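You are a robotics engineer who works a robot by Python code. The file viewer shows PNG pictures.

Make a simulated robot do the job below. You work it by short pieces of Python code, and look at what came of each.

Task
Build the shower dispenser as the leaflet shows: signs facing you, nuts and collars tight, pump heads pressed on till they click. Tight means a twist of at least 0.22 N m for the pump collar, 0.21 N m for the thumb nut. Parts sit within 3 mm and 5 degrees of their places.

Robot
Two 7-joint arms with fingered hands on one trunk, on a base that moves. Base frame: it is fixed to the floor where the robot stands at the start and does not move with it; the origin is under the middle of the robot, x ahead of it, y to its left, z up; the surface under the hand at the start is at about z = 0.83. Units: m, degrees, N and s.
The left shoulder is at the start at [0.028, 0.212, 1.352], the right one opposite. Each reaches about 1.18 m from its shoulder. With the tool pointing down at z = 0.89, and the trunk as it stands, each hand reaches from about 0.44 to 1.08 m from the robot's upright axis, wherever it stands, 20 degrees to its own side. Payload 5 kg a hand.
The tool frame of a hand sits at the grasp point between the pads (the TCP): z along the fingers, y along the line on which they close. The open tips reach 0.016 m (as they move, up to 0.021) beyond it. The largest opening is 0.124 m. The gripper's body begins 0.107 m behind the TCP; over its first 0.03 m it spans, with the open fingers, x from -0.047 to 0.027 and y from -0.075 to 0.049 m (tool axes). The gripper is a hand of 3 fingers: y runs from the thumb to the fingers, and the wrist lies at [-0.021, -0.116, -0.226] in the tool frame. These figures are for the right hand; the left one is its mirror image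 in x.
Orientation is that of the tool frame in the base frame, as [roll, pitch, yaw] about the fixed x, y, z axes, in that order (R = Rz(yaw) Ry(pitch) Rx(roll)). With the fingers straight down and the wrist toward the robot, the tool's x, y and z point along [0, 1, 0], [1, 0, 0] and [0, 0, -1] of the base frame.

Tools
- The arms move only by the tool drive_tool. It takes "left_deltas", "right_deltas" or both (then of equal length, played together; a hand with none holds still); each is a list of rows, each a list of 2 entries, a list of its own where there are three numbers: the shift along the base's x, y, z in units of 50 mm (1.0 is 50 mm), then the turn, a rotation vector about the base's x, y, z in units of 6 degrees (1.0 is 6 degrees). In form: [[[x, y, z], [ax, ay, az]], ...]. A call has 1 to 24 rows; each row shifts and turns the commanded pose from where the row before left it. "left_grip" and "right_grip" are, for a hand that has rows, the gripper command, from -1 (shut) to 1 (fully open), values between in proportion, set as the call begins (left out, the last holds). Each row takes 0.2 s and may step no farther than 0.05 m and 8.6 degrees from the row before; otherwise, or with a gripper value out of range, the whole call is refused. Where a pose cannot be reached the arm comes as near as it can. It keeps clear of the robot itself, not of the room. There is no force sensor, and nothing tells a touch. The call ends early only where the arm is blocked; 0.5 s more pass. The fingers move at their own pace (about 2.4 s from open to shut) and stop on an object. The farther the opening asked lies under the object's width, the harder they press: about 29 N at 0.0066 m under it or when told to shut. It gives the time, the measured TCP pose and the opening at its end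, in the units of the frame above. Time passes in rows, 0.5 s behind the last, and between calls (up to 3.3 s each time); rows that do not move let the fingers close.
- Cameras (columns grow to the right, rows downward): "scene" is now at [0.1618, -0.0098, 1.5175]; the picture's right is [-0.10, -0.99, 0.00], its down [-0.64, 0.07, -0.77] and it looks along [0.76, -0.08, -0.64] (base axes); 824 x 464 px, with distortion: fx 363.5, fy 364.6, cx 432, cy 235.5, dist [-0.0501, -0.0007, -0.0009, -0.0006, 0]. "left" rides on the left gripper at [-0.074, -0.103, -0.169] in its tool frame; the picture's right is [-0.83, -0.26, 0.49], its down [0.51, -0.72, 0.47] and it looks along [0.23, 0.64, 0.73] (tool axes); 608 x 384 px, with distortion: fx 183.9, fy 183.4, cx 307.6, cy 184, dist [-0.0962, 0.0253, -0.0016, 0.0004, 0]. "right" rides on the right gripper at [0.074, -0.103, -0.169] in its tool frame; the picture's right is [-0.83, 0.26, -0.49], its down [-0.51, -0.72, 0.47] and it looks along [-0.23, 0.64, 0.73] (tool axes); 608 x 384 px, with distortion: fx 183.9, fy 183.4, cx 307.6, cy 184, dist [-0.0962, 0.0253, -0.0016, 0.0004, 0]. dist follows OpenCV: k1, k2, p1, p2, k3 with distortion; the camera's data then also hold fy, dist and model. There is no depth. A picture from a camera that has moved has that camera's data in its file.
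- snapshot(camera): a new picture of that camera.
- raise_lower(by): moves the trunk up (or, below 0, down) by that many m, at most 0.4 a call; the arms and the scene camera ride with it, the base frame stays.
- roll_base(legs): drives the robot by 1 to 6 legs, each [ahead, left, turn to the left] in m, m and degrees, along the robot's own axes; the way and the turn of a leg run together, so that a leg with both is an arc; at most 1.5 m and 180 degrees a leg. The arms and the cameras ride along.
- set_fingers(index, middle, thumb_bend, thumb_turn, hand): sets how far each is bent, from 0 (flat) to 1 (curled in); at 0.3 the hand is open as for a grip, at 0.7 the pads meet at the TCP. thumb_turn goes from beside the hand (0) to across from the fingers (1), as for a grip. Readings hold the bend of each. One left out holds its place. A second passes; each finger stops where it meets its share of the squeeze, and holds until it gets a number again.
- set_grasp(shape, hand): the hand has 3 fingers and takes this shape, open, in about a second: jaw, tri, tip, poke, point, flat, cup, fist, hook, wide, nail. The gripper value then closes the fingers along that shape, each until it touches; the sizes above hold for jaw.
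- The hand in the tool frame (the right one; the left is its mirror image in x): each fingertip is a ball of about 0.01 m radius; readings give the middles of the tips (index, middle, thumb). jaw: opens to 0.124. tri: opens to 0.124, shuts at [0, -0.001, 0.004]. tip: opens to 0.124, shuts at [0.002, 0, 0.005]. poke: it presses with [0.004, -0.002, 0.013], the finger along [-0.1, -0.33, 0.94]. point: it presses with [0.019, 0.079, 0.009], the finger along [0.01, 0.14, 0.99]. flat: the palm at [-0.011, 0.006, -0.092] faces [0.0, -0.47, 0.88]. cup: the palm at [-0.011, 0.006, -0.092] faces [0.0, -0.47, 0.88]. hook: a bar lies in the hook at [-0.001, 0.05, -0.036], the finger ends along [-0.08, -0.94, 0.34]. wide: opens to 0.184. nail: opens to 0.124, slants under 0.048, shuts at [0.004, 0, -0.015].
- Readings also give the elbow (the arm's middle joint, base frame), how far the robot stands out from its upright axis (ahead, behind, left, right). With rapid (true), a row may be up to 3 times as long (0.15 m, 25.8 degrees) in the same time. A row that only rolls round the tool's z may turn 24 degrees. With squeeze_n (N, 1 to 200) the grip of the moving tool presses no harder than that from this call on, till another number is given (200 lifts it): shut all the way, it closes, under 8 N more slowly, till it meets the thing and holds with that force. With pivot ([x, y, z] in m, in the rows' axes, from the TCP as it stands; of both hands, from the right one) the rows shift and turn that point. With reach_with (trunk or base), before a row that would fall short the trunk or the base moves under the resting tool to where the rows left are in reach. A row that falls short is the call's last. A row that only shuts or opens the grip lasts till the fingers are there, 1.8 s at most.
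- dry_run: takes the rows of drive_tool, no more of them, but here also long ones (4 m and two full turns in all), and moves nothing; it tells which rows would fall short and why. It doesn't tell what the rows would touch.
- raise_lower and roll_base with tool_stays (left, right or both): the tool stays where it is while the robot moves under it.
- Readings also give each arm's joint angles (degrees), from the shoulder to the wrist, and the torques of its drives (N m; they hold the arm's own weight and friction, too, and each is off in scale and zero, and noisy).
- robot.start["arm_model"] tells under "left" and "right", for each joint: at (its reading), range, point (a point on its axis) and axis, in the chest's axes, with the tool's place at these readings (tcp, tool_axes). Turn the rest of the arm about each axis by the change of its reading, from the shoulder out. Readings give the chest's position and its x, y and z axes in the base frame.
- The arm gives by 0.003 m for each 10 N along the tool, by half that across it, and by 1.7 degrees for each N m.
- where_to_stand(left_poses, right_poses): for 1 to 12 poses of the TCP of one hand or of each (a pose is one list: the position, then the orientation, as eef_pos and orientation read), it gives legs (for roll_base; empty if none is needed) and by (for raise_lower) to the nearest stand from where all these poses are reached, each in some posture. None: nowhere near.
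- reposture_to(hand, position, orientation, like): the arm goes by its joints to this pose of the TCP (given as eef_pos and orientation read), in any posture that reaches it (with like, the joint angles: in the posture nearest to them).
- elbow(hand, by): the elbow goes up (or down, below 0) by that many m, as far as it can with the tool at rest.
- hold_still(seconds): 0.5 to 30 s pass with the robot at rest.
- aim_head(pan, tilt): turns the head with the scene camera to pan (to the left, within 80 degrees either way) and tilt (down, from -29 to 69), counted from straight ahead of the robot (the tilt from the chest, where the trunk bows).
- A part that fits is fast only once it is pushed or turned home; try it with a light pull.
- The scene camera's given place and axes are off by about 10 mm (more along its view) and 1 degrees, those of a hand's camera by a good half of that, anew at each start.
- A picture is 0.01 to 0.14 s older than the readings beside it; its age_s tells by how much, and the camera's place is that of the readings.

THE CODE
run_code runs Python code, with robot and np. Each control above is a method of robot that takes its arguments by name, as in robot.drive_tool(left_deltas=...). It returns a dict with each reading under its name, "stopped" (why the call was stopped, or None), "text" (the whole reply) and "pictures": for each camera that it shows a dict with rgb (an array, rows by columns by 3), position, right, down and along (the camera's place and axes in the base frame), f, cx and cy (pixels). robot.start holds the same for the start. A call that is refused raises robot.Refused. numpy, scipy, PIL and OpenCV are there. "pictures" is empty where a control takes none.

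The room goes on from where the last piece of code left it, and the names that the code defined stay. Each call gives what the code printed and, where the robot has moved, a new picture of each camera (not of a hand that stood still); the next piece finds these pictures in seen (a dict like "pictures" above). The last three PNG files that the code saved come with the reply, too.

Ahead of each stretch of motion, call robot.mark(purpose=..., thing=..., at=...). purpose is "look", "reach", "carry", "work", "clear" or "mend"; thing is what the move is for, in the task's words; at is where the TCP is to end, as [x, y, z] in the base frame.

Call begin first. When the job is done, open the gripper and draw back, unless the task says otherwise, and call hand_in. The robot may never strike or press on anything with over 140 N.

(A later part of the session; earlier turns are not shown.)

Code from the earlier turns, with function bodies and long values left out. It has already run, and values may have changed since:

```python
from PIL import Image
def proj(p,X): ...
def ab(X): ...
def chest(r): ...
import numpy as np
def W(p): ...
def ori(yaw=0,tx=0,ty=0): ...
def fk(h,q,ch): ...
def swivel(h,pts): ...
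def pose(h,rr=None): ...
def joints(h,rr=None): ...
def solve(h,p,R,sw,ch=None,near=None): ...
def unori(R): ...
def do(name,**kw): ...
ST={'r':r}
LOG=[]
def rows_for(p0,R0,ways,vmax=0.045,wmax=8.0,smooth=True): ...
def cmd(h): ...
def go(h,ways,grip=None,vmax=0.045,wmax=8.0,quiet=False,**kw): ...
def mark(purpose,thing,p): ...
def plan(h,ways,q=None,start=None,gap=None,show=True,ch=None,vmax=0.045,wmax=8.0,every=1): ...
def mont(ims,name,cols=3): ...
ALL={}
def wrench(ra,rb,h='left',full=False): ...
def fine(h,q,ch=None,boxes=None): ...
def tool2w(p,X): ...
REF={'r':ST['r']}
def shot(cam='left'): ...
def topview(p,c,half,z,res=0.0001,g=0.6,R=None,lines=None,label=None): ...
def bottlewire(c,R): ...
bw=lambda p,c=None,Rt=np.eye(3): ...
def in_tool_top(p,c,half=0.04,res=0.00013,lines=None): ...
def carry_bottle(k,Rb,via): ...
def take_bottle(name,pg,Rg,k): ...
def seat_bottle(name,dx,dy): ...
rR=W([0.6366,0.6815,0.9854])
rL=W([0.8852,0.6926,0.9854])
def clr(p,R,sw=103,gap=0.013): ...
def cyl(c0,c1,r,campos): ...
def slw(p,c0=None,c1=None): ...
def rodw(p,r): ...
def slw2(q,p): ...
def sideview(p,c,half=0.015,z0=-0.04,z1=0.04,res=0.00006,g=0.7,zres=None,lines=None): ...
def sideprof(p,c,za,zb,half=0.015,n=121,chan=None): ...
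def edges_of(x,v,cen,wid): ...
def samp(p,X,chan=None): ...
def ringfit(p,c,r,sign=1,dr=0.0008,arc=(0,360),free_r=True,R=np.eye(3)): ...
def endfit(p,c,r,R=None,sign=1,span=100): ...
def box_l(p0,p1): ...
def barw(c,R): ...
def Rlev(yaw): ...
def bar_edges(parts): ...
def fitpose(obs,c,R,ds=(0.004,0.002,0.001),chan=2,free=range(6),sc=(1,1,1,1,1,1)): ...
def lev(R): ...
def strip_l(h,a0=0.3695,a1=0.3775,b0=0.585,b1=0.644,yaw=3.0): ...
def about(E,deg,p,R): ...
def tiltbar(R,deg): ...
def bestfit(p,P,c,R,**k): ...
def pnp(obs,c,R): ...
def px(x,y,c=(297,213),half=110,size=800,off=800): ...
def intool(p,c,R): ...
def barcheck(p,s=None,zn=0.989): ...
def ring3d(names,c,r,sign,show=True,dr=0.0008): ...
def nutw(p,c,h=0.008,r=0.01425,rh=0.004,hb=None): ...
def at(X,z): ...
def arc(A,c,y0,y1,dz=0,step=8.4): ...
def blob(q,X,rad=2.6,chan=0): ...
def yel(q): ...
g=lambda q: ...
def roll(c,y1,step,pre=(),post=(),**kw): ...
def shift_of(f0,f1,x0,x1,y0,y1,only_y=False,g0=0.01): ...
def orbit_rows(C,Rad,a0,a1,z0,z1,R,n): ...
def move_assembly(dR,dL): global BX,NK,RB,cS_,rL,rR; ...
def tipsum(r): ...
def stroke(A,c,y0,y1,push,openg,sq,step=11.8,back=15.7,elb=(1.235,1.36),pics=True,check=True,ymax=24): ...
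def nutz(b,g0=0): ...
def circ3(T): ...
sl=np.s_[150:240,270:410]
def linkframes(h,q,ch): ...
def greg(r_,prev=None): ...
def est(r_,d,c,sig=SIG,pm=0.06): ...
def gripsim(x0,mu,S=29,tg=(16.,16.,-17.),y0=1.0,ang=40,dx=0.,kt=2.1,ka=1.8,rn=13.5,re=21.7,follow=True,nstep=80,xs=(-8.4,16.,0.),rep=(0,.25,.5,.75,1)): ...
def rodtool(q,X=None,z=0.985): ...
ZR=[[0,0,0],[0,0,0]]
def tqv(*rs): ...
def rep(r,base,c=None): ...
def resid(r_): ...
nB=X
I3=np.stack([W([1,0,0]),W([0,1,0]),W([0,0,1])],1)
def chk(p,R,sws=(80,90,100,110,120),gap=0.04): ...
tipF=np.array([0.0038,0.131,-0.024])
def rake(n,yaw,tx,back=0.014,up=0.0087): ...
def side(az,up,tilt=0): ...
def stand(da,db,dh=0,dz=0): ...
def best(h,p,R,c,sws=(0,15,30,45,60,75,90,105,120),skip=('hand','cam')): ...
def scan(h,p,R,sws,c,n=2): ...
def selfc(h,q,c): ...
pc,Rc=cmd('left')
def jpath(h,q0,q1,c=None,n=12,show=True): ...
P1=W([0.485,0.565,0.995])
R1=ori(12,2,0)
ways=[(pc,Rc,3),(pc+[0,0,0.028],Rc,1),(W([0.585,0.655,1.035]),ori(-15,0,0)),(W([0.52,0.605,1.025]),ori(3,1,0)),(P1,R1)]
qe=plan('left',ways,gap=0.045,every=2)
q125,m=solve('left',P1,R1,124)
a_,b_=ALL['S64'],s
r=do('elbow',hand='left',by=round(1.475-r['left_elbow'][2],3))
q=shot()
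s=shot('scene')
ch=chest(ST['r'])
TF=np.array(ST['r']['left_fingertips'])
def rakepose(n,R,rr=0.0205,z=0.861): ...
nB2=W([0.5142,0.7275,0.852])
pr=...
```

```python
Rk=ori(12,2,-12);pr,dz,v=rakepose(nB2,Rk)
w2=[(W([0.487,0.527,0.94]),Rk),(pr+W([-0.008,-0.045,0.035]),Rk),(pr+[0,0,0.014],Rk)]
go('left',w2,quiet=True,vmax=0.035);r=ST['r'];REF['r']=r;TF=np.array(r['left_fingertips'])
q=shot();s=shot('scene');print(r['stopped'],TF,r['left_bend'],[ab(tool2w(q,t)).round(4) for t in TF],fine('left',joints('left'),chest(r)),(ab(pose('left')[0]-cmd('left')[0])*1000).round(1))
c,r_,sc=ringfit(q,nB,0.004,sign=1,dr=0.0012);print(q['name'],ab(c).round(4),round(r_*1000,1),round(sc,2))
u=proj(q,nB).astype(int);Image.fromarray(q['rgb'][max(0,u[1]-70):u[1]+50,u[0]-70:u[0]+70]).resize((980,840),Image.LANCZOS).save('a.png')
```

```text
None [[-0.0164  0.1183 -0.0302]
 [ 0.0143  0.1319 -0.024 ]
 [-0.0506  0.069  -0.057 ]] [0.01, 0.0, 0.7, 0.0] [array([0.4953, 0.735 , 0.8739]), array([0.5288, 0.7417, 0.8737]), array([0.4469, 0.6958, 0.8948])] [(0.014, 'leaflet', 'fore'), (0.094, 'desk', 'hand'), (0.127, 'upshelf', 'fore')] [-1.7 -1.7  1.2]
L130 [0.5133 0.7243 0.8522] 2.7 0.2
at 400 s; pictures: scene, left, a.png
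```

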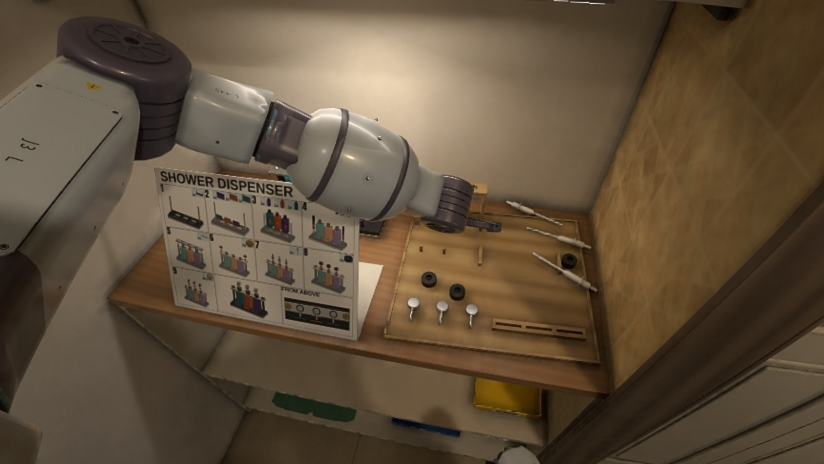

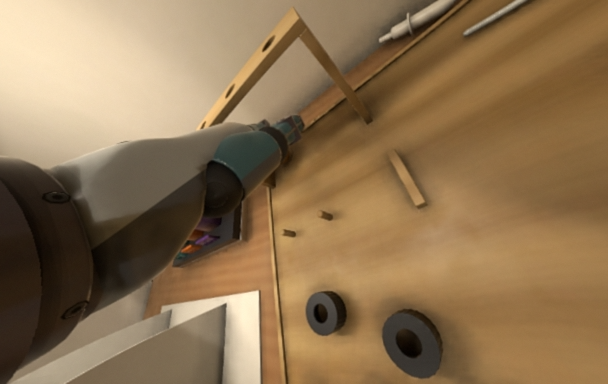

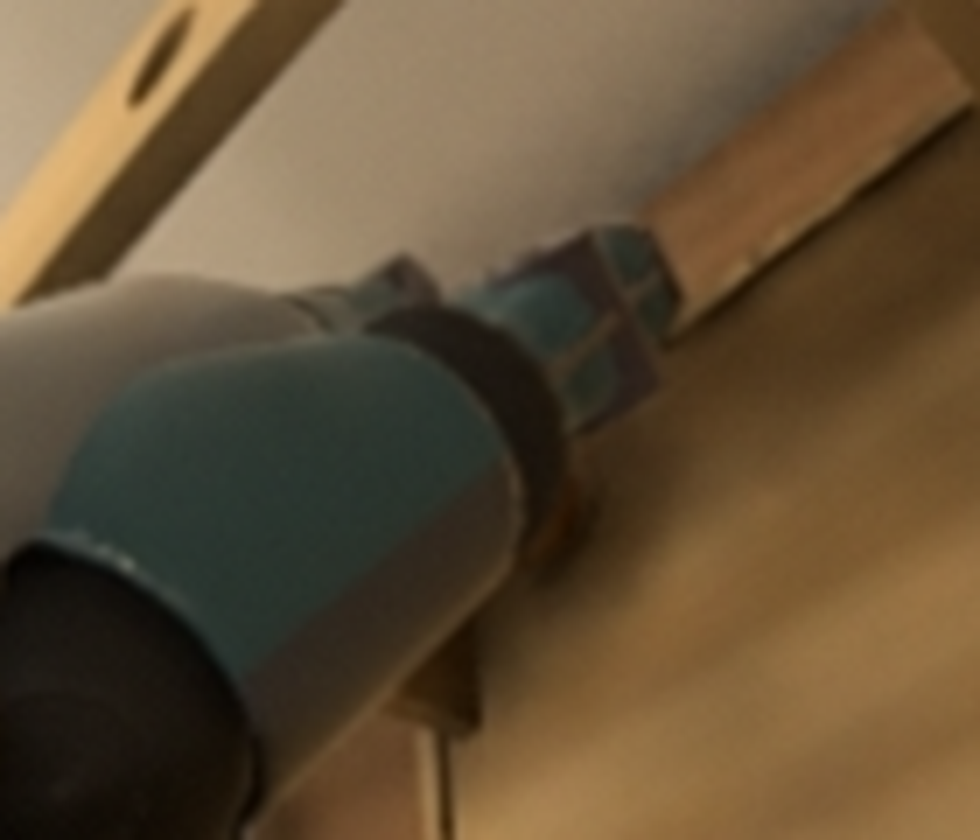

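```python
ch=chest(ST['r']);qn=joints('left');swn=swivel('left',fk('left',qn,ch)[0]);print(qn,swn,ST['r']['left_elbow'])
nT=W([0.489,0.585,0.852]);mid=W([0.497,0.675,0.852])
pl=[pr+W([0.0008,0.0012,-0.0005]),pr+(mid-nB2)+W([0,0,-0.0005]),pr+(nT-nB2)+W([0,0,-0.0005])]
for sw in (swn,swn+6,swn+10):
    for p_ in pl:
        q_,m=solve('left',p_,Rk,sw);print(round(sw),round(m),ab(fk('left',q_,ch)[0][3]).round(3),fine('left',q_,ch)[:1],[ab(p_+Rk@t).round(4) for t in TF])
```

```text
[ 104.2   24.5 -125.2   97.8   46.   -67.9   98.5] 116.1369124221684 [0.8457, 0.128, 1.3349]
116 22 [0.772 0.364 1.326] [(0.005, 'leaflet', 'fore')] [array([0.496 , 0.7364, 0.8606]), array([0.5295, 0.7432, 0.8604]), array([0.4477, 0.697 , 0.8814])]
116 20 [0.77  0.365 1.33 ] [(0.028, 'leaflet', 'fore')] [array([0.478 , 0.6827, 0.8606]), array([0.5115, 0.6895, 0.8604]), array([0.4297, 0.6433, 0.8814])]
116 17 [0.774 0.363 1.333] [(0.076, 'leaflet', 'fore')] [array([0.47  , 0.5927, 0.8606]), array([0.5035, 0.5995, 0.8604]), array([0.4217, 0.5533, 0.8814])]
122 16 [0.753 0.372 1.352] [(0.011, 'leaflet', 'fore')] [array([0.496 , 0.7364, 0.8606]), array([0.5295, 0.7432, 0.8604]), array([0.4477, 0.697 , 0.8814])]
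122 15 [0.75  0.374 1.358] [(0.035, 'leaflet', 'fore')] [array([0.478 , 0.6827, 0.8606]), array([0.5115, 0.6895, 0.8604]), array([0.4297, 0.6433, 0.8814])]
122 12 [0.75  0.373 1.362] [(0.079, 'desk', 'hand')] [array([0.47  , 0.5927, 0.8606]), array([0.5035, 0.5995, 0.8604]), array([0.4217, 0.5533, 0.8814])]
126 12 [0.739 0.377 1.369] [(0.016, 'leaflet', 'fore')] [array([0.496 , 0.7364, 0.8606]), array([0.5295, 0.7432, 0.8604]), array([0.4477, 0.697 , 0.8814])]
126 11 [0.735 0.379 1.375] [(0.04, 'leaflet', 'fore')] [array([0.478 , 0.6827, 0.8606]), array([0.5115, 0.6895, 0.8604]), array([0.4297, 0.6433, 0.8814])]
126 9 [0.733 0.379 1.38 ] [(0.079, 'desk', 'hand')] [array([0.47  , 0.5927, 0.8606]), array([0.5035, 0.5995, 0.8604]), array([0.4217, 0.5533, 0.8814])]
at 400 s; pictures: none, as the robot has not moved
```

```python
for yaw,tx,ty in ((12,2,-12),(14,2,-14),(15,2,-15),(12,4,-15)):
    R=ori(yaw,tx,ty);p_,dz,v=rakepose(nB2,R)
    hb=np.array([ab(p_+R@np.array([x,0.045,z])) for x in (-0.027,0.04) for z in np.linspace(-0.14,-0.08,13)]);m_=hb[:,2]>0.948
    q_,m=solve('left',p_,R,123);print(yaw,tx,ty,'dz %.4f'%dz,'rack %.3f'%(0.687-hb[m_,1].max()),round(m),fine('left',q_,ch)[:1],[ab(p_+R@t).round(4) for t in TF])
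```

```text
12 2 -12 dz -0.0002 rack 0.013 15 [(0.012, 'leaflet', 'fore')] [array([0.4952, 0.7352, 0.8611]), array([0.5287, 0.742 , 0.8609]), array([0.4469, 0.6958, 0.8819])]
14 2 -14 dz 0.0009 rack 0.010 15 [(0.019, 'leaflet', 'fore')] [array([0.4955, 0.7359, 0.8605]), array([0.5291, 0.7415, 0.8615]), array([0.4452, 0.6983, 0.88  ])]
15 2 -15 dz 0.0015 rack 0.008 16 [(0.021, 'leaflet', 'fore')] [array([0.4956, 0.7362, 0.8603]), array([0.5294, 0.7413, 0.8617]), array([0.4444, 0.6995, 0.879 ])]
12 4 -15 dz 0.0010 rack 0.008 16 [(0.018, 'leaflet', 'fore')] [array([0.4952, 0.7352, 0.8605]), array([0.5286, 0.7421, 0.8615]), array([0.4461, 0.6965, 0.8809])]
at 400 s; pictures: none, as the robot has not moved
```

```python
for n in ((0.489,0.612),(0.47,0.645),(0.42,0.625),(0.42,0.60),(0.42,0.575),(0.489,0.58)):
    o=[]
    for yaw in (-10,10,25,45):
        R=ori(yaw,-3,-3);p_=W([*n,0.850])-R@np.array([0.0036,0.001,0.004])
        o.append('%d: '%yaw+'/'.join('%.0f'%(fine('left',solve('left',p_,R,sw)[0],ch)[0][0]*1000) for sw in (90,105,118)))
    print(n,o)
```

```text
(0.489, 0.612) ['-10: 4/8/14', '10: 2/5/13', '25: 0/7/16', '45: 0/12/27']
(0.47, 0.645) ['-10: 1/1/2', '10: 0/3/9', '25: 1/2/17', '45: 3/17/35']
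(0.42, 0.625) ['-10: 2/0/11', '10: 6/13/30', '25: 10/28/47', '45: 20/42/67']
(0.42, 0.6) ['-10: 8/11/21', '10: 15/23/39', '25: 21/32/51', '45: 28/45/70']
(0.42, 0.575) ['-10: 24/27/35', '10: 27/34/47', '25: 32/41/59', '45: 37/49/74']
(0.489, 0.58) ['-10: 25/30/33', '10: 23/25/29', '25: 16/21/30', '45: 11/18/34']
at 400 s; pictures: none, as the robot has not moved
```

```python
path=[((0.5142,0.7275),14,2),((0.508,0.711),15,1),((0.497,0.690),20,2),((0.468,0.661),30,3),((0.434,0.636),38,3),((0.419,0.600),36,3)]
ways=[]
for n,yaw,k in path:
    R=ori(yaw,2,-13.5);p_,dz,v=rakepose(W([*n,0.852]),R,z=0.8605);p_=p_+W([0.0008,0.0012,0]);ways.append((p_,R,k))
    hb=np.array([ab(p_+R@np.array([x,0.045,z])) for x in (-0.027,0.04) for z in np.linspace(-0.14,-0.08,13)]);m_=hb[:,2]>0.948
    print(n,'rack %.3f'%(0.687-hb[m_,1].max()),[fine('left',solve('left',p_,R,sw)[0],ch)[0] for sw in (122,112)],[ab(p_+R@t).round(3) for t in TF])
r=do('elbow',hand='left',by=0.05);print(r['left_elbow'],swivel('left',fk('left',joints('left'),chest(r))[0]),r['stopped']);REF['r']=r
go('left',ways[:1],quiet=True);r=ST['r'];print(wrench(REF['r'],r),r['left_fingertips'],fine('left',joints('left'),chest(r))[:1],swivel('left',fk('left',joints('left'),chest(r))[0]));q=shot();print([ab(tool2w(q,t)).round(4) for t in r['left_fingertips']])
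```

```text
(0.5142, 0.7275) rack 0.009 [(0.016, 'leaflet', 'fore'), (0.004, 'leaflet', 'fore')] [array([0.496, 0.737, 0.86 ]), array([0.53 , 0.743, 0.861]), array([0.446, 0.699, 0.88 ])]
(0.508, 0.711) rack 0.024 [(0.022, 'leaflet', 'fore'), (0.011, 'leaflet', 'fore')] [array([0.49 , 0.721, 0.86 ]), array([0.524, 0.726, 0.861]), array([0.439, 0.684, 0.88 ])]
(0.497, 0.69) rack 0.039 [(0.04, 'leaflet', 'fore'), (0.024, 'leaflet', 'fore')] [array([0.48 , 0.701, 0.86 ]), array([0.514, 0.704, 0.861]), array([0.426, 0.669, 0.88 ])]
(0.468, 0.661) rack 0.054 [(0.078, 'desk', 'hand'), (0.058, 'leaflet', 'fore')] [array([0.453, 0.675, 0.86 ]), array([0.487, 0.672, 0.861]), array([0.395, 0.653, 0.88 ])]
(0.434, 0.636) rack 0.067 [(0.078, 'desk', 'hand'), (0.078, 'desk', 'hand')] [array([0.421, 0.652, 0.86 ]), array([0.454, 0.644, 0.861]), array([0.36 , 0.638, 0.88 ])]
(0.419, 0.6) rack 0.106 [(0.075, 'rightwall', 'cam'), (0.075, 'rightwall', 'cam')] [array([0.406, 0.616, 0.86 ]), array([0.439, 0.609, 0.861]), array([0.345, 0.6  , 0.88 ])]
[0.826, 0.0985, 1.3805] 126.89533694970866 None
[ 0.2 -1.1  1.7] [[-0.0164, 0.1183, -0.0302], [0.0143, 0.1319, -0.024], [-0.0506, 0.069, -0.057]] [(0.021, 'leaflet', 'fore')] 123.85666427345704
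[array([0.4984, 0.736 , 0.8615]), array([0.5321, 0.7416, 0.8621]), array([0.4482, 0.6985, 0.8813])]
at 402 s; pictures: scene, left
```

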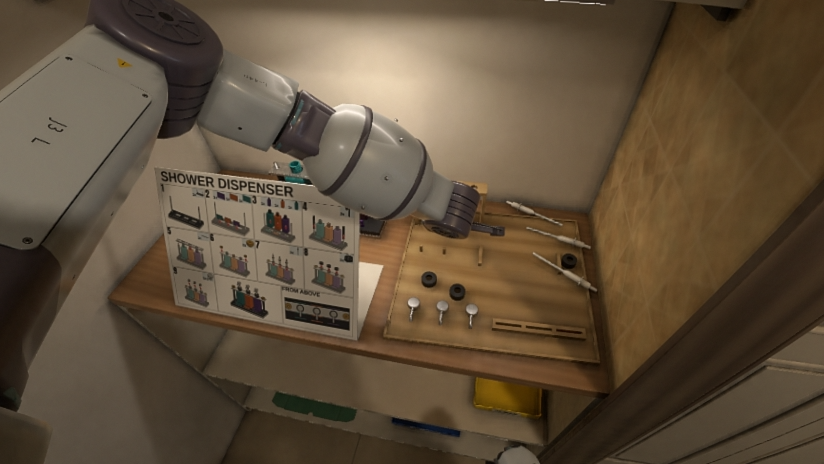

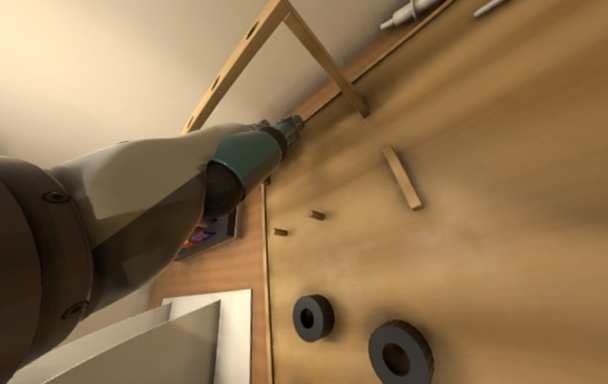

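```python
mark('carry','thumb nut',ways[-1][0])
w3=[(p_+W([-0.001,0,-0.0015]),R,k) for p_,R,k in ways[1:]]
go('left',w3,quiet=True);r=ST['r'];print(r['stopped'],wrench(REF['r'],r),r['left_fingertips'],fine('left',joints('left'),chest(r))[:1],swivel('left',fk('left',joints('left'),chest(r))[0]));q=shot();s=shot('scene');print([ab(tool2w(q,t)).round(4) for t in r['left_fingertips']])
Image.fromarray(np.hstack([np.array(Image.fromarray(q['rgb'][80:200,220:360]).resize((700,600),Image.LANCZOS)),np.array(Image.fromarray(s['rgb'][180:300,400:540]).resize((700,600),Image.LANCZOS))])).save('a.png')
```

```text
None [-0.4 -3.8  5.7] [[-0.0164, 0.1183, -0.0302], [0.0144, 0.1317, -0.0238], [-0.0506, 0.069, -0.057]] [(0.076, 'desk', 'hand')] 105.46604479466217
[array([0.4077, 0.6153, 0.8595]), array([0.441 , 0.6076, 0.8599]), array([0.3472, 0.5993, 0.8794])]
at 405 s; pictures: scene, left, a.png
```

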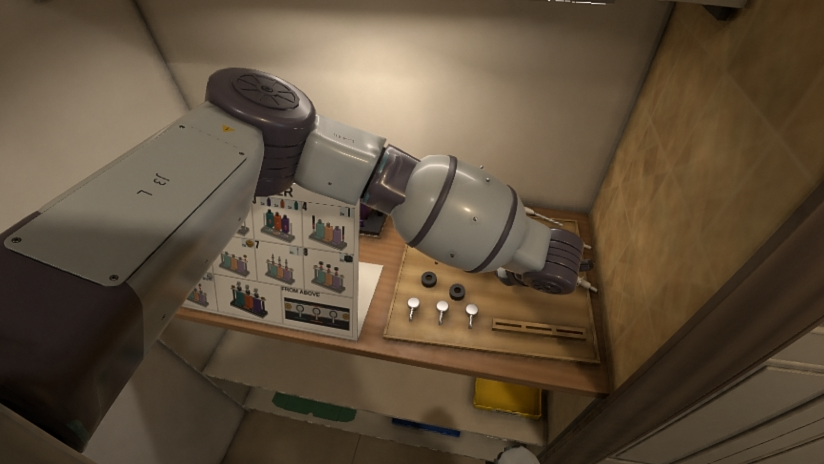

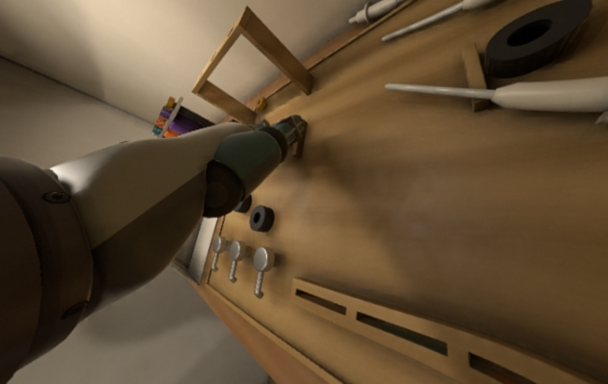

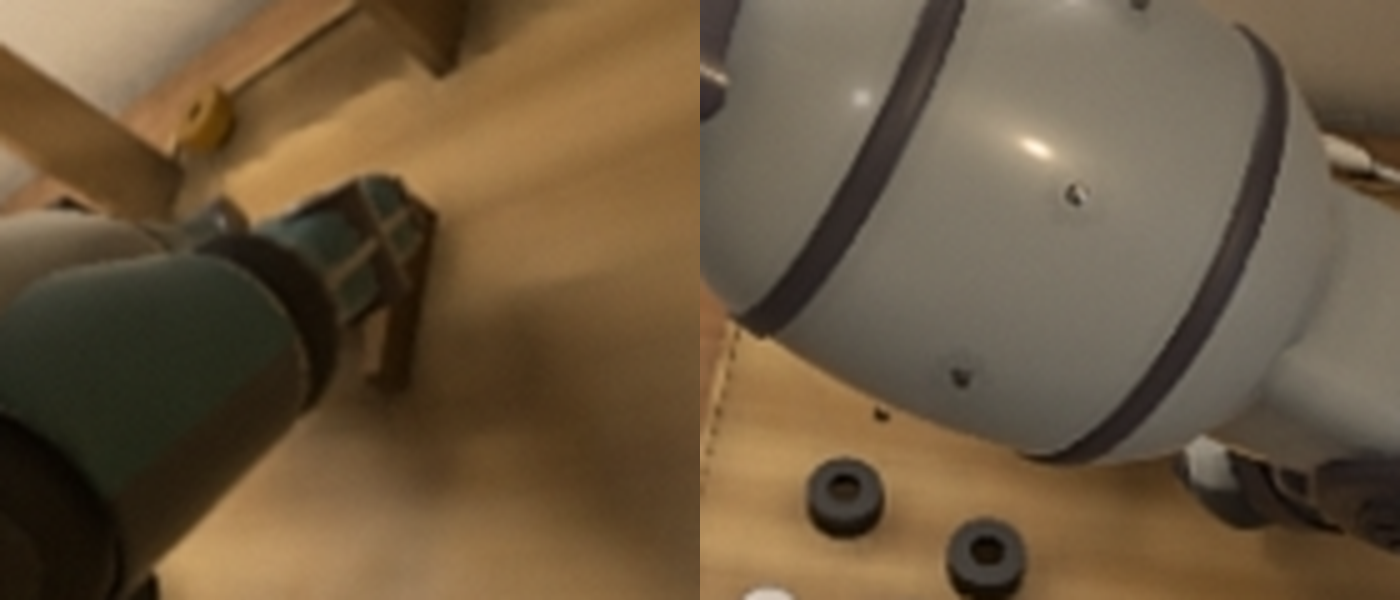

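```python
print(q['name'],ab(q['position']))
c,r_,sc=ringfit(q,nB,0.004,sign=1,dr=0.0012);print(ab(c).round(4),round(r_*1000,1),round(sc,2))
im1=topview(q,W([0.50,0.70,0.836]),(0.07,0.07),0.852,res=0.00025,R=I3);im2=topview(ALL['L129'],W([0.50,0.70,0.836]),(0.07,0.07),0.852,res=0.00025,R=I3)
im3=sideview(q,nB,half=0.035,z0=-0.04,z1=0.03,res=0.000125,zres=0.000125)
im4=sideview(q,rR,half=0.035,z0=-0.04,z1=0.03,res=0.000125,zres=0.000125)
mont([im1,im2,im3,im4],'a.png',2)
```

```text
L132 [0.2063 0.4882 0.9821]
[0.5156 0.7295 0.8522] 3.5 0.41
at 405 s; pictures: a.png
```

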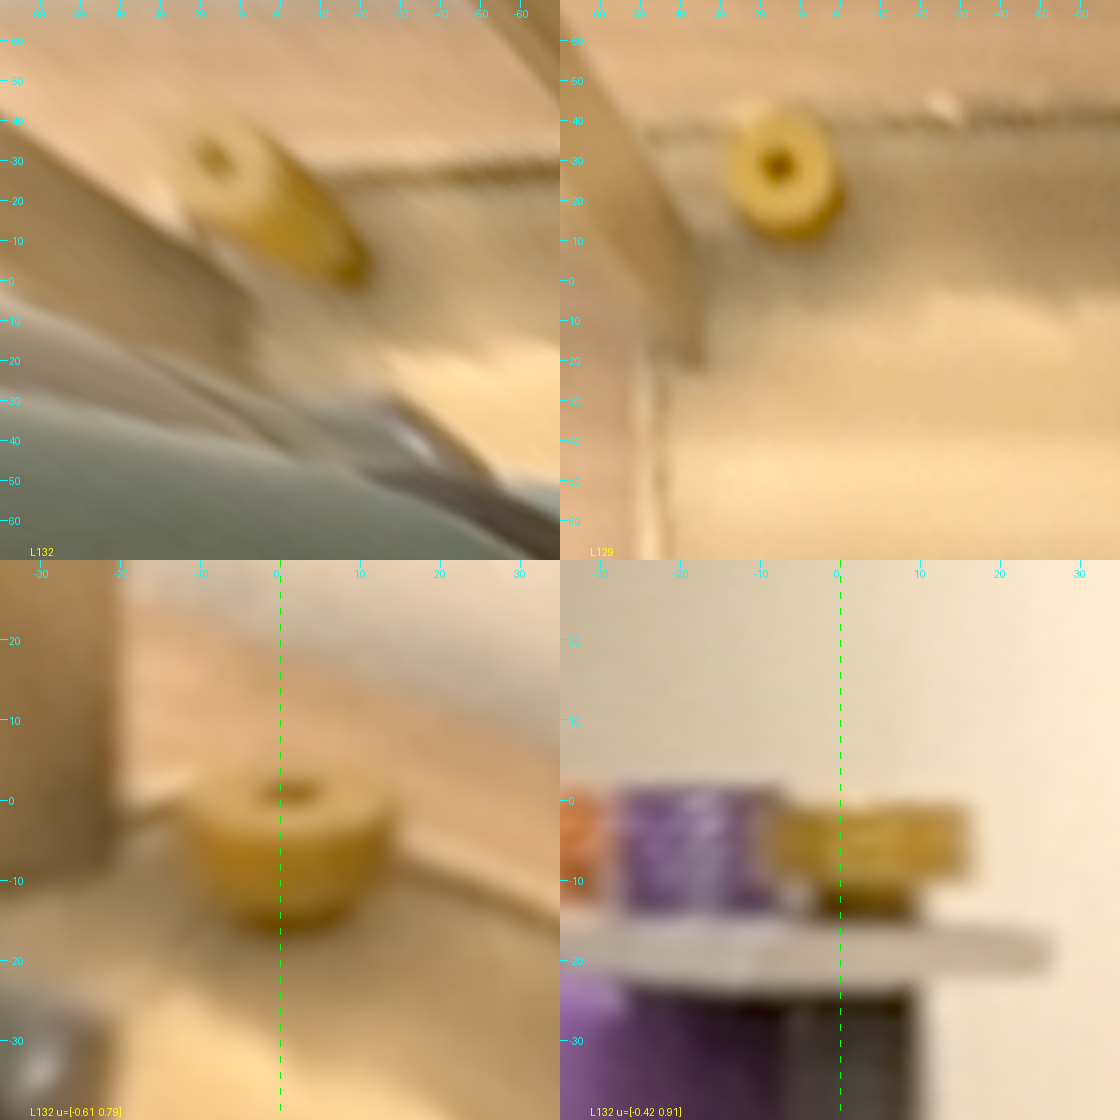

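```python
ZB=0.9707;nB2=W([0.5147,0.7283,0.8535])
Rk=ori(18,3,-13.5);pr,dz,v=rakepose(nB2,Rk,rr=0.0228,z=0.8535)
hb=np.array([ab(pr+Rk@np.array([x,0.045,z])) for x in (-0.027,0.04) for z in np.linspace(-0.14,-0.08,13)]);m_=hb[:,2]>0.948
print(dz,'rack %.3f'%(0.687-hb[m_,1].max()),[fine('left',solve('left',pr,Rk,sw)[0],ch)[0] for sw in (128,122,116)],[ab(pr+Rk@t).round(4) for t in TF])
ph=pr+W([-0.022,-0.05,0.024]);print([fine('left',solve('left',ph,Rk,sw)[0],ch)[0] for sw in (105,95)])
ph2=pr+W([-0.001,-0.004,0.017]);hb=np.array([ab(ph2+Rk@np.array([x,0.045,z])) for x in (-0.027,0.04) for z in np.linspace(-0.14,-0.08,13)]);m_=hb[:,2]>0.948;print('rack at hover %.3f'%(0.687-hb[m_,1].max()))
import matplotlib
```

```text
0.00042475046106598205 rack -0.001 [(0.028, 'leaflet', 'fore'), (0.018, 'leaflet', 'fore'), (0.009, 'leaflet', 'fore')] [array([0.4962, 0.7417, 0.8533]), array([0.5302, 0.745 , 0.8537]), array([0.4437, 0.708 , 0.8739])]
[(0.027, 'leaflet', 'fore'), (0.02, 'leaflet', 'fore')]
rack at hover 0.003
Traceback (most recent call last):
  File "code222", line 7, in <module>
    import matplotlib
ModuleNotFoundError: No module named 'matplotlib'
at 405 s; pictures: none, as the robot has not moved
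```

```python
zz=np.linspace(-0.15,-0.06,19);yy=np.interp(zz,[-0.15,-0.137,-0.107,-0.095,-0.08,-0.06],[0,0.012,0.049,0.066,0.09,0.115])
def rackclear(p_,R):
    P=np.array([ab(p_+R@np.array([x,y,z])) for x in (-0.027,0,0.03) for y,z in zip(yy,zz)])
    d=np.maximum(np.maximum(np.array([0.3785,0.687,0.953])-P,P-np.array([0.547,0.728,0.964])),0);return round(float(np.linalg.norm(d,axis=1).min()),4)
print([rackclear(p_,Rk) for p_ in (pr,ph2,ph)], 'first try hover',rackclear(rakepose(nB2,ori(12,2,-12))[0]+[0,0,0.014],ori(12,2,-12)))
pc,Rc=cmd('left')
wb=[(pc+W([0.004,0.004,0.02]),Rc,1),((pc+ph)/2+W([0,0,0.012]),ori(27,3,-13.5)),(ph,Rk)]
qe=plan('left',wb,gap=0.04,every=2);print(fine('left',qe,ch))
```

```text
[0.0163, 0.0071, 0.0304] first try hover 0.007
0 [0.357 0.51  0.857] elb [0.66 0.4  1.29] sw 106 lim j6 21 (0.072, 'desk', 'hand') self 0.26
2 [0.406 0.539 0.86 ] elb [0.71 0.39 1.31] sw 109 lim j3 28 (0.067, 'leaflet', 'fore') self 0.27
4 [0.459 0.571 0.858] elb [0.75 0.37 1.32] sw 113 lim j3 25 (0.035, 'leaflet', 'fore') self 0.28
rows 5 worst (0.035, 'leaflet', 'fore') joint margin 21 q end [ 103.   22. -122.  101.   49.  -78.  104.]
[(0.037, 'leaflet', 'fore'), (0.098, 'desk', 'hand'), (0.138, 'upshelf', 'fore')]
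at 405 s; pictures: none, as the robot has not moved
```

```python
mark('mend','thumb nut',pr)
go('left',wb,quiet=True);r=ST['r']
qt,m=solve('left',*cmd('left'),131);ez=fk('left',qt,chest(r))[0][3][2];print(swivel('left',fk('left',joints('left'),chest(r))[0]),m,ez,r['left_elbow'])
r=do('elbow',hand='left',by=round(ez-r['left_elbow'][2],3));sw_=swivel('left',fk('left',joints('left'),chest(r))[0]);print(sw_);assert sw_>127
off=W([0.0,0.0012,-0.0005]);REF['r']=r
go('left',[(ph2+off,Rk,2),(pr+off,Rk,1)],quiet=True);r=ST['r'];q=shot()
print(wrench(REF['r'],r),r['left_fingertips'],fine('left',joints('left'),chest(r))[:1],swivel('left',fk('left',joints('left'),chest(r))[0]));print([ab(tool2w(q,t)).round(4) for t in r['left_fingertips']])
```

```text
112.55200298841608 9.029436630756493 1.4068330477847968 [0.8354, 0.1136, 1.3242]
130.7592546679527
[-1.9 -1.1  2.5] [[-0.0164, 0.1183, -0.0302], [0.015, 0.1311, -0.0238], [-0.0506, 0.069, -0.057]] [(0.01, 'leaflet', 'fore')] 116.57982774620706
[array([0.498 , 0.7408, 0.8574]), array([0.5325, 0.7428, 0.8579]), array([0.4452, 0.7073, 0.8777])]
at 409 s; pictures: scene, left
```

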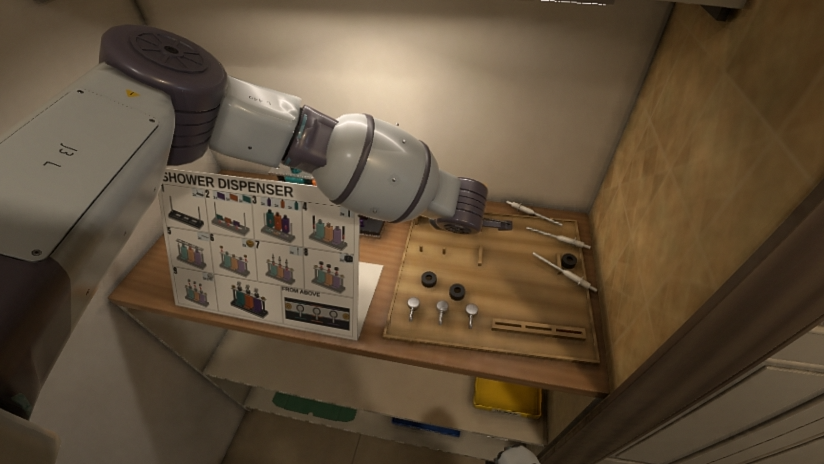

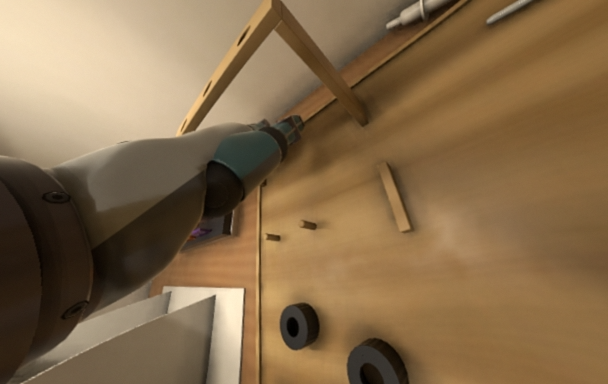

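```python
r=ST['r'];print((ab(pose('left')[0]-cmd('left')[0])*1000).round(1),unori(pose('left')[1]),unori(cmd('left')[1]))
for n,r_ in LOG[-7:]:
    print(n,r_['clock'],resid(r_).round(2),est(r_,resid(r_),[0,0.125,-0.027],pm=0.1))
print('vs 402',est(r,resid(r)-resid(LOG[-5][1]),[0,0.125,-0.027],pm=0.1))
s=shot('scene');Image.fromarray(np.hstack([np.array(Image.fromarray(x['rgb'][150:260,290:430]).resize((840,660),Image.LANCZOS)) for x in (ALL['S70'],s)])).save('a.png')
print('leaflet',shift_of(g(ALL['S70'])[200:340,160:380],g(s)[200:340,160:380],60,190,40,110),'tray',shift_of(g(ALL['S70'])[260:350,390:600],g(s)[260:350,390:600],10,190,20,80))
```

```text
[ 0.3 -1.   2.8] [ 18.2825   2.8186 -13.6168] [ 18.    3.  -13.5]
drive_tool 400.3 [ 0.3   0.25  0.84  0.08 -0.1  -0.07  0.07] F tool [ 0.1 -0.5 -1. ] Mz cw -0.07 +-0.15 chi 1.0
elbow 401.4 [-0.17 -0.49  1.62 -0.78  0.05  0.15  0.1 ] F tool [-1.5  1.1  0.2] Mz cw -0.31 +-0.15 chi 5.5
drive_tool 402.4 [ 0.55 -0.07  0.59  0.08 -0.04 -0.    0.11] F tool [-0.3 -0.4 -0.8] Mz cw -0.15 +-0.15 chi 0.1
drive_tool 405.3 [ 0.67 -1.35  1.83 -0.23  0.07 -0.02  0.08] F tool [-0.6 -1.5 -1.7] Mz cw -0.23 +-0.15 chi 5.4
drive_tool 407.0 [ 0.45 -0.16  0.91  0.55 -0.16 -0.08  0.12] F tool [ 0.  -1.3 -1.6] Mz cw -0.13 +-0.15 chi 0.7
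elbow 408.2 [-0.83  0.05  1.7  -0.39  0.05 -0.02 -0.02] F tool [-0.5 -0.2 -0.4] Mz cw -0.08 +-0.15 chi 9.4
drive_tool 409.3 [-0.59  0.16  0.5  -0.12  0.04  0.01  0.09] F tool [-0.4  0.2  0.2] Mz cw -0.15 +-0.15 chi 1.2
vs 402 F tool [-0.2  0.6  1. ] Mz cw -0.01 +-0.15 chi 1.0
leaflet [ 0.6257 -0.1569] tray [-0.1557 -0.34  ]
at 409 s; pictures: a.png
```

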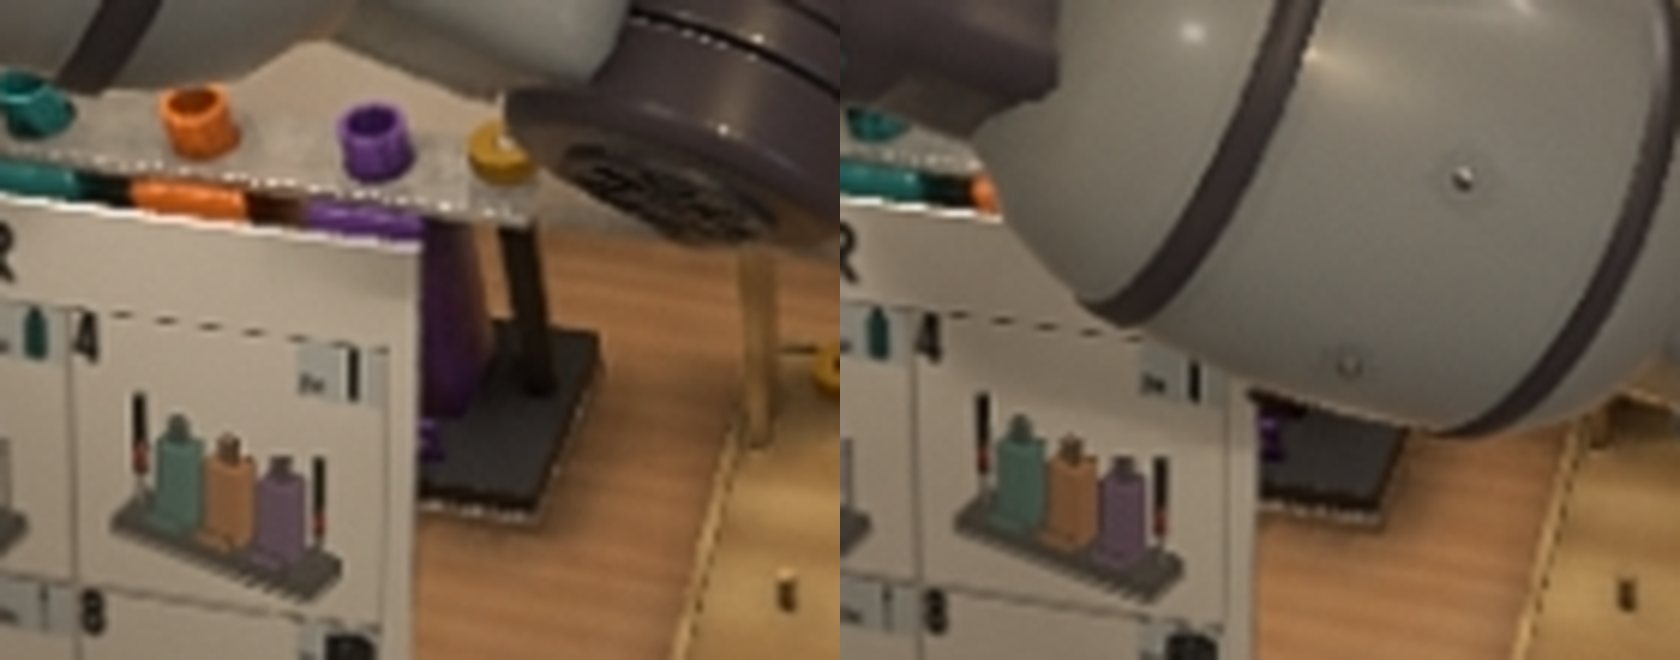

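```python
path=[((0.5125,0.7225),18,1,0.8505),((0.508,0.711),19,1,0.8512),((0.497,0.690),22,2,0.8518),((0.468,0.661),31,3,0.852),((0.434,0.636),38,3,0.852),((0.419,0.600),36,3,0.852)]
w3=[]
for n,yaw,k,z in path:
    R=ori(yaw,3,-13.5);p_,dz,v=rakepose(W([*n,0.852]),R,rr=0.0228,z=z);w3.append((p_+W([-0.001,0.0012,0]),R,k))
mark('carry','thumb nut',w3[-1][0])
go('left',w3,quiet=True);r=ST['r'];print(r['stopped'],r['left_fingertips'],fine('left',joints('left'),chest(r))[:1],swivel('left',fk('left',joints('left'),chest(r))[0]));q=shot();s=shot('scene');print([ab(tool2w(q,t)).round(4) for t in r['left_fingertips']])
Image.fromarray(np.array(Image.fromarray(q['rgb'][80:200,220:360]).resize((980,840),Image.LANCZOS))).save('a.png')
```

```text
None [[-0.0171, 0.1196, -0.0305], [0.015, 0.1311, -0.0238], [-0.0506, 0.069, -0.057]] [(0.073, 'desk', 'hand')] 103.24359279086184
[array([0.4076, 0.6211, 0.853 ]), array([0.4409, 0.6111, 0.8533]), array([0.3471, 0.604 , 0.8736])]
at 413 s; pictures: scene, left, a.png
```

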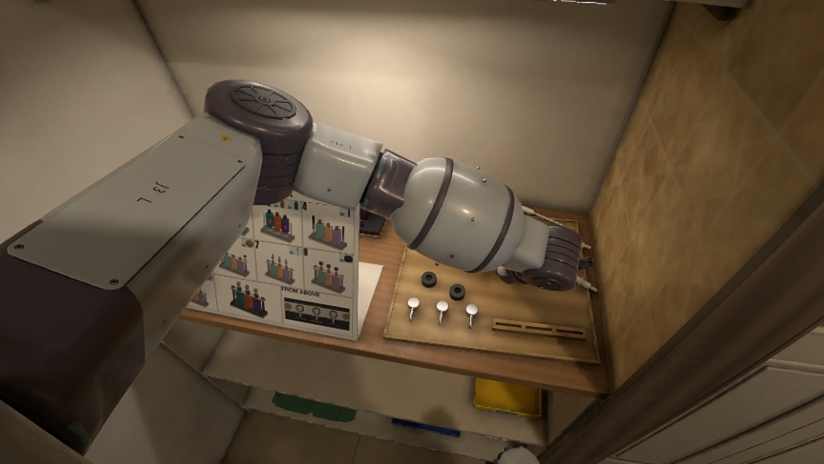

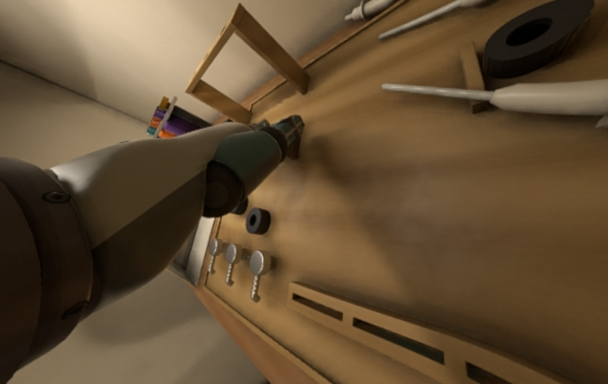

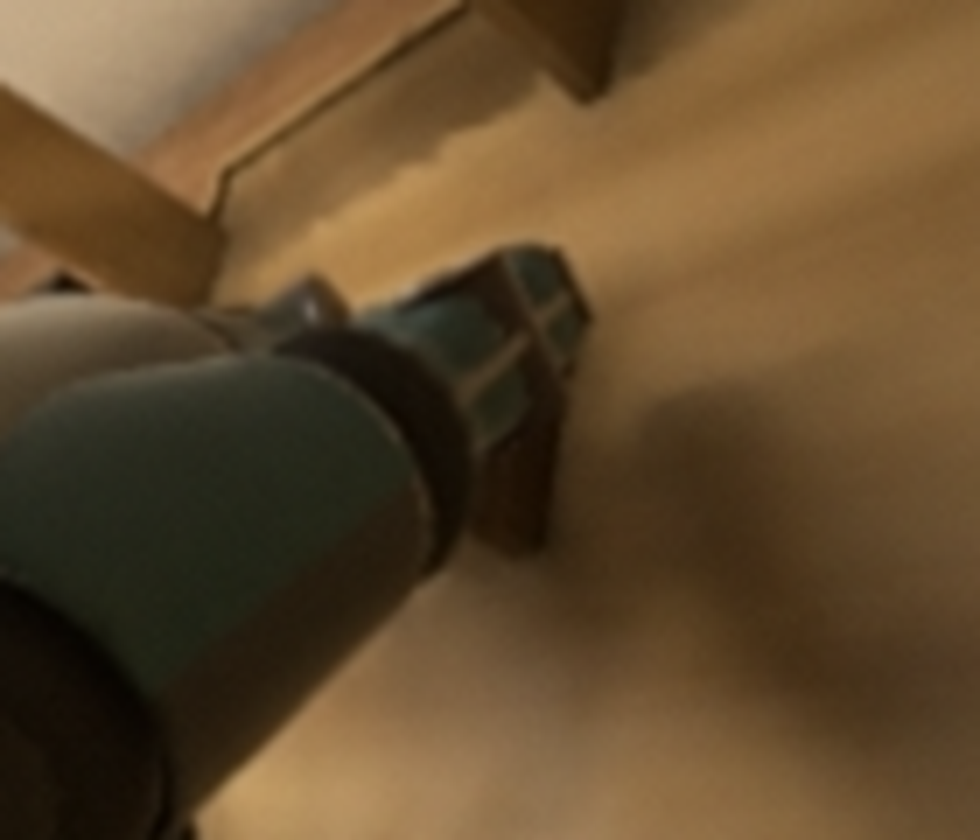

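```python
pc,Rc=cmd('left');nE=W([0.420,0.602,0.8535])
Rp=ori(30,-2,-2);cP=np.array([0.0036,0.001,0.0]);php=at(nE,0.888)-Rp@cP
mark('reach','thumb nut',php)
w1=[(pc+W([0.002,0.003,0.022]),Rc,1),(W([0.375,0.545,0.905]),ori(33,1,-7))]
plan('left',w1+[(php,Rp)],gap=0.04,every=3)
go('left',w1,quiet=True)
r=do('set_grasp',shape='jaw',hand='left');print(r['left_fingertips'],r['left_bend'])
q=shot();s=shot('scene')
```

```text
0 [0.355 0.512 0.854] elb [0.66 0.39 1.27] sw 103 lim j6 20 (0.069, 'desk', 'hand') self 0.26
3 [0.396 0.574 0.896] elb [0.73 0.38 1.31] sw 106 lim j6 28 (0.071, 'leaflet', 'fore') self 0.28
4 [0.416 0.603 0.888] elb [0.75 0.37 1.31] sw 107 lim j3 31 (0.051, 'leaflet', 'fore') self 0.28
rows 5 worst (0.051, 'leaflet', 'fore') joint margin 20 q end [ 100.   21. -116.  100.   45.  -82.  119.]
[[-0.0087, 0.0725, 0.0034], [0.0154, 0.0749, 0.0041], [-0.0109, -0.0642, 0.0051]] [0.31, 0.29, 0.33, 0.9]
at 415 s; pictures: scene, left
```

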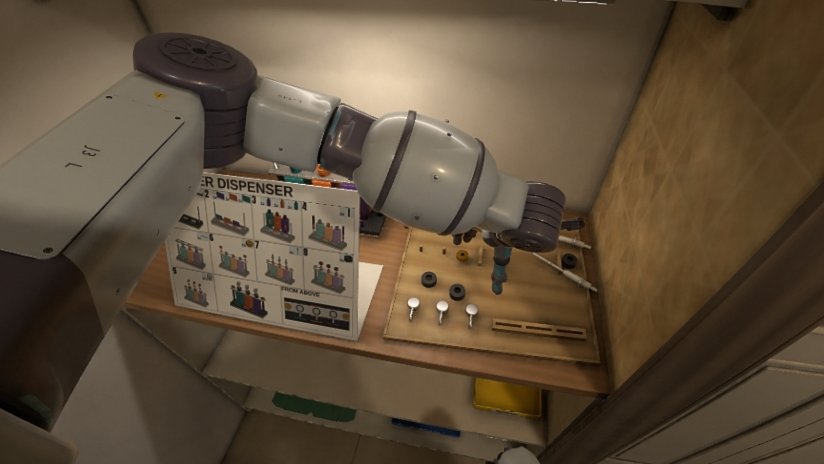

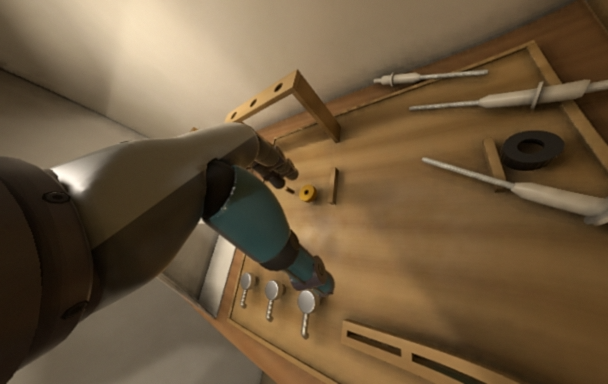

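```python
obs=[]
for x in (q,s):
    c,r_,sc=ringfit(x,nE,0.004,sign=1,dr=0.0012);print(x['name'],ab(c).round(4),round(r_*1000,1),round(sc,2));obs.append(c)
nE=obs[0];Rp=ori(30,0,0);cP=np.array([0.0036,0.0005,0.0]);php=at(nE,0.876)-Rp@cP+W([0.0005,0.0015,0])
mark('reach','thumb nut',at(php,0.8544))
wv=[(at(php,0.893)+W([-0.012,-0.018,0]),Rp,3),(php,Rp,3)]
plan('left',wv,gap=0.05,show=False)
go('left',wv,grip=-0.33,quiet=True);r=ST['r'];q=shot()
c,r_,sc=ringfit(q,nE,0.004,sign=1,dr=0.0012);print(q['name'],ab(c).round(4),round(r_*1000,1),round(sc,2),'tool',(q['pose'][1].T@(c-q['pose'][0])*1000).round(1),tipsum(r)[0],fine('left',joints('left'),chest(r))[:1])
Image.fromarray(q['rgb'][150:290,230:370]).resize((840,840),Image.LANCZOS).save('a.png')
```

```text
L135 [0.4162 0.6    0.8535] 1.9 1.3
S75 [0.416  0.5988 0.8535] 2.5 1.04
rows 6 worst (0.041, 'leaflet', 'fore') joint margin 27 q end [  99.   22. -116.  100.   45.  -79.  119.]
L136 [0.4162 0.5985 0.8535] 2.2 1.93 tool [ 2.6 -2.  23.2] tips x [-7.9 15.6  0.1] y [ 31.5  29.7 -33. ] [(0.04, 'leaflet', 'fore')]
at 417 s; pictures: scene, left, a.png
```

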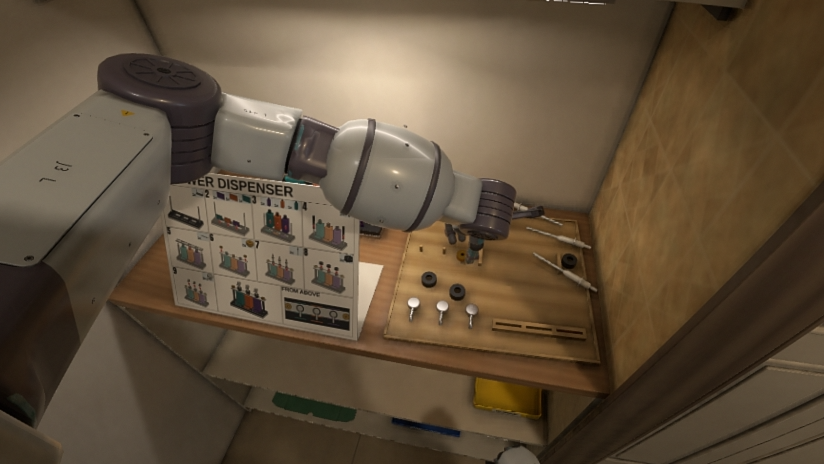

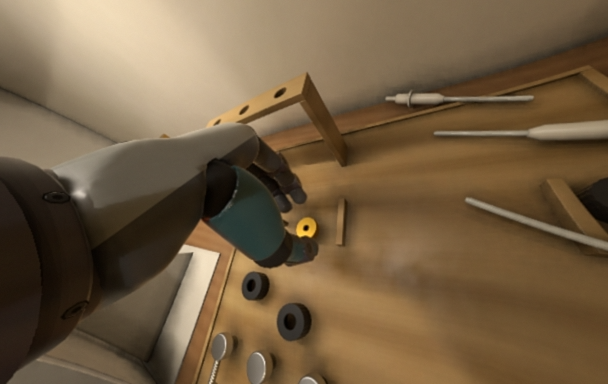

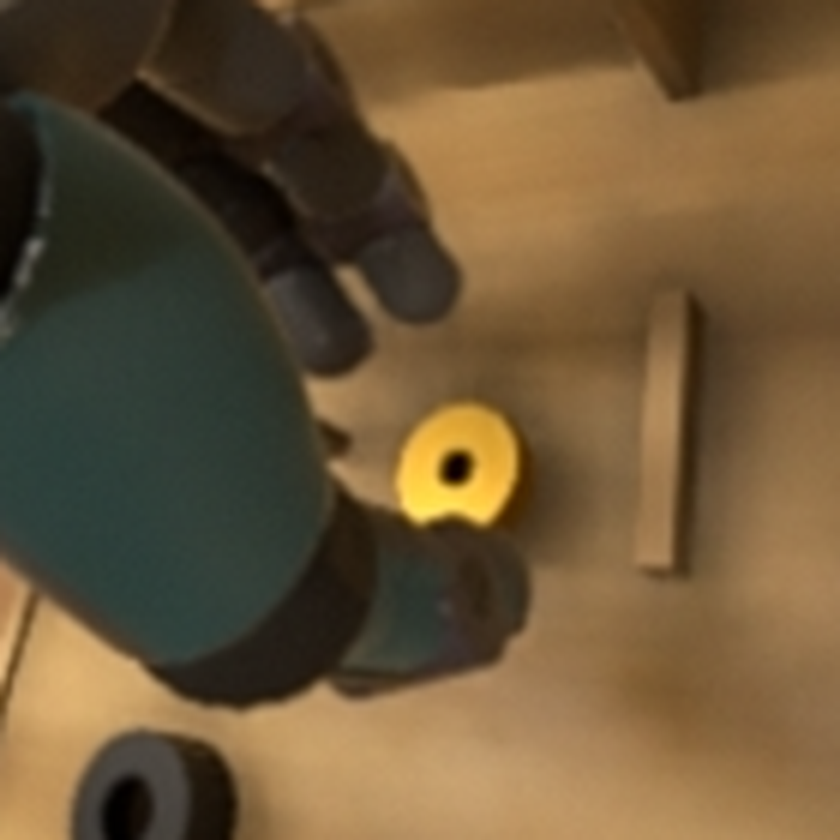

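```python
pc,Rc=cmd('left');pg=at(pc+Rc@np.array([-0.0008,-0.0022,0]),0.8540)
mark('reach','thumb nut',pg)
go('left',[(pg+[0,0,0.006],Rc,1),(pg,Rc,1)],grip=-0.40,quiet=True);print(ab(pose('left')[0]),fine('left',joints('left'),chest(ST['r']))[:1])
r=do('drive_tool',left_deltas=[ZR],left_grip=-1,squeeze_n=10);t,T=tipsum(r);print(t,circ3(T))
assert T[:2,1].max()<23
mark('carry','thumb nut',at(rL,1.005))
go('left',[(pg+[0,0,0.008],Rc,1),(pg+[0,0,0.018],Rc,1),(pg+W([0.003,-0.004,0.04]),Rc,1)],quiet=True);r=ST['r'];t,T=tipsum(r);q=shot();print(t,T[:,2],circ3(T))
c,r_,sc=ringfit(q,tool2w(q,np.array([0.004,0,0.001])),0.004,sign=1,dr=0.0012);print(q['name'],round(r_*1000,1),round(sc,2),'tool',(q['pose'][1].T@(c-q['pose'][0])*1000).round(1))
Image.fromarray(np.hstack([np.array(Image.fromarray(x['rgb'][170:260,250:340]).resize((720,720),Image.LANCZOS)) for x in (ALL['L93'],q)])).save('a.png')
```

```text
[0.4118 0.601  0.8557] [(0.029, 'leaflet', 'fore')]
tips x [-8.1 15.3 -0.4] y [ 21.7  21.  -23. ] (array([3. , 0.6]), 23.8)
tips x [-8.7 16.2 -0.3] y [ 19.5  18.2 -19.4] [5.4 5.1 3.9] (array([2.9, 1.6]), 21.3)
L137 3.0 1.54 tool [2. 1. 1.]
at 420 s; pictures: scene, left, a.png
```

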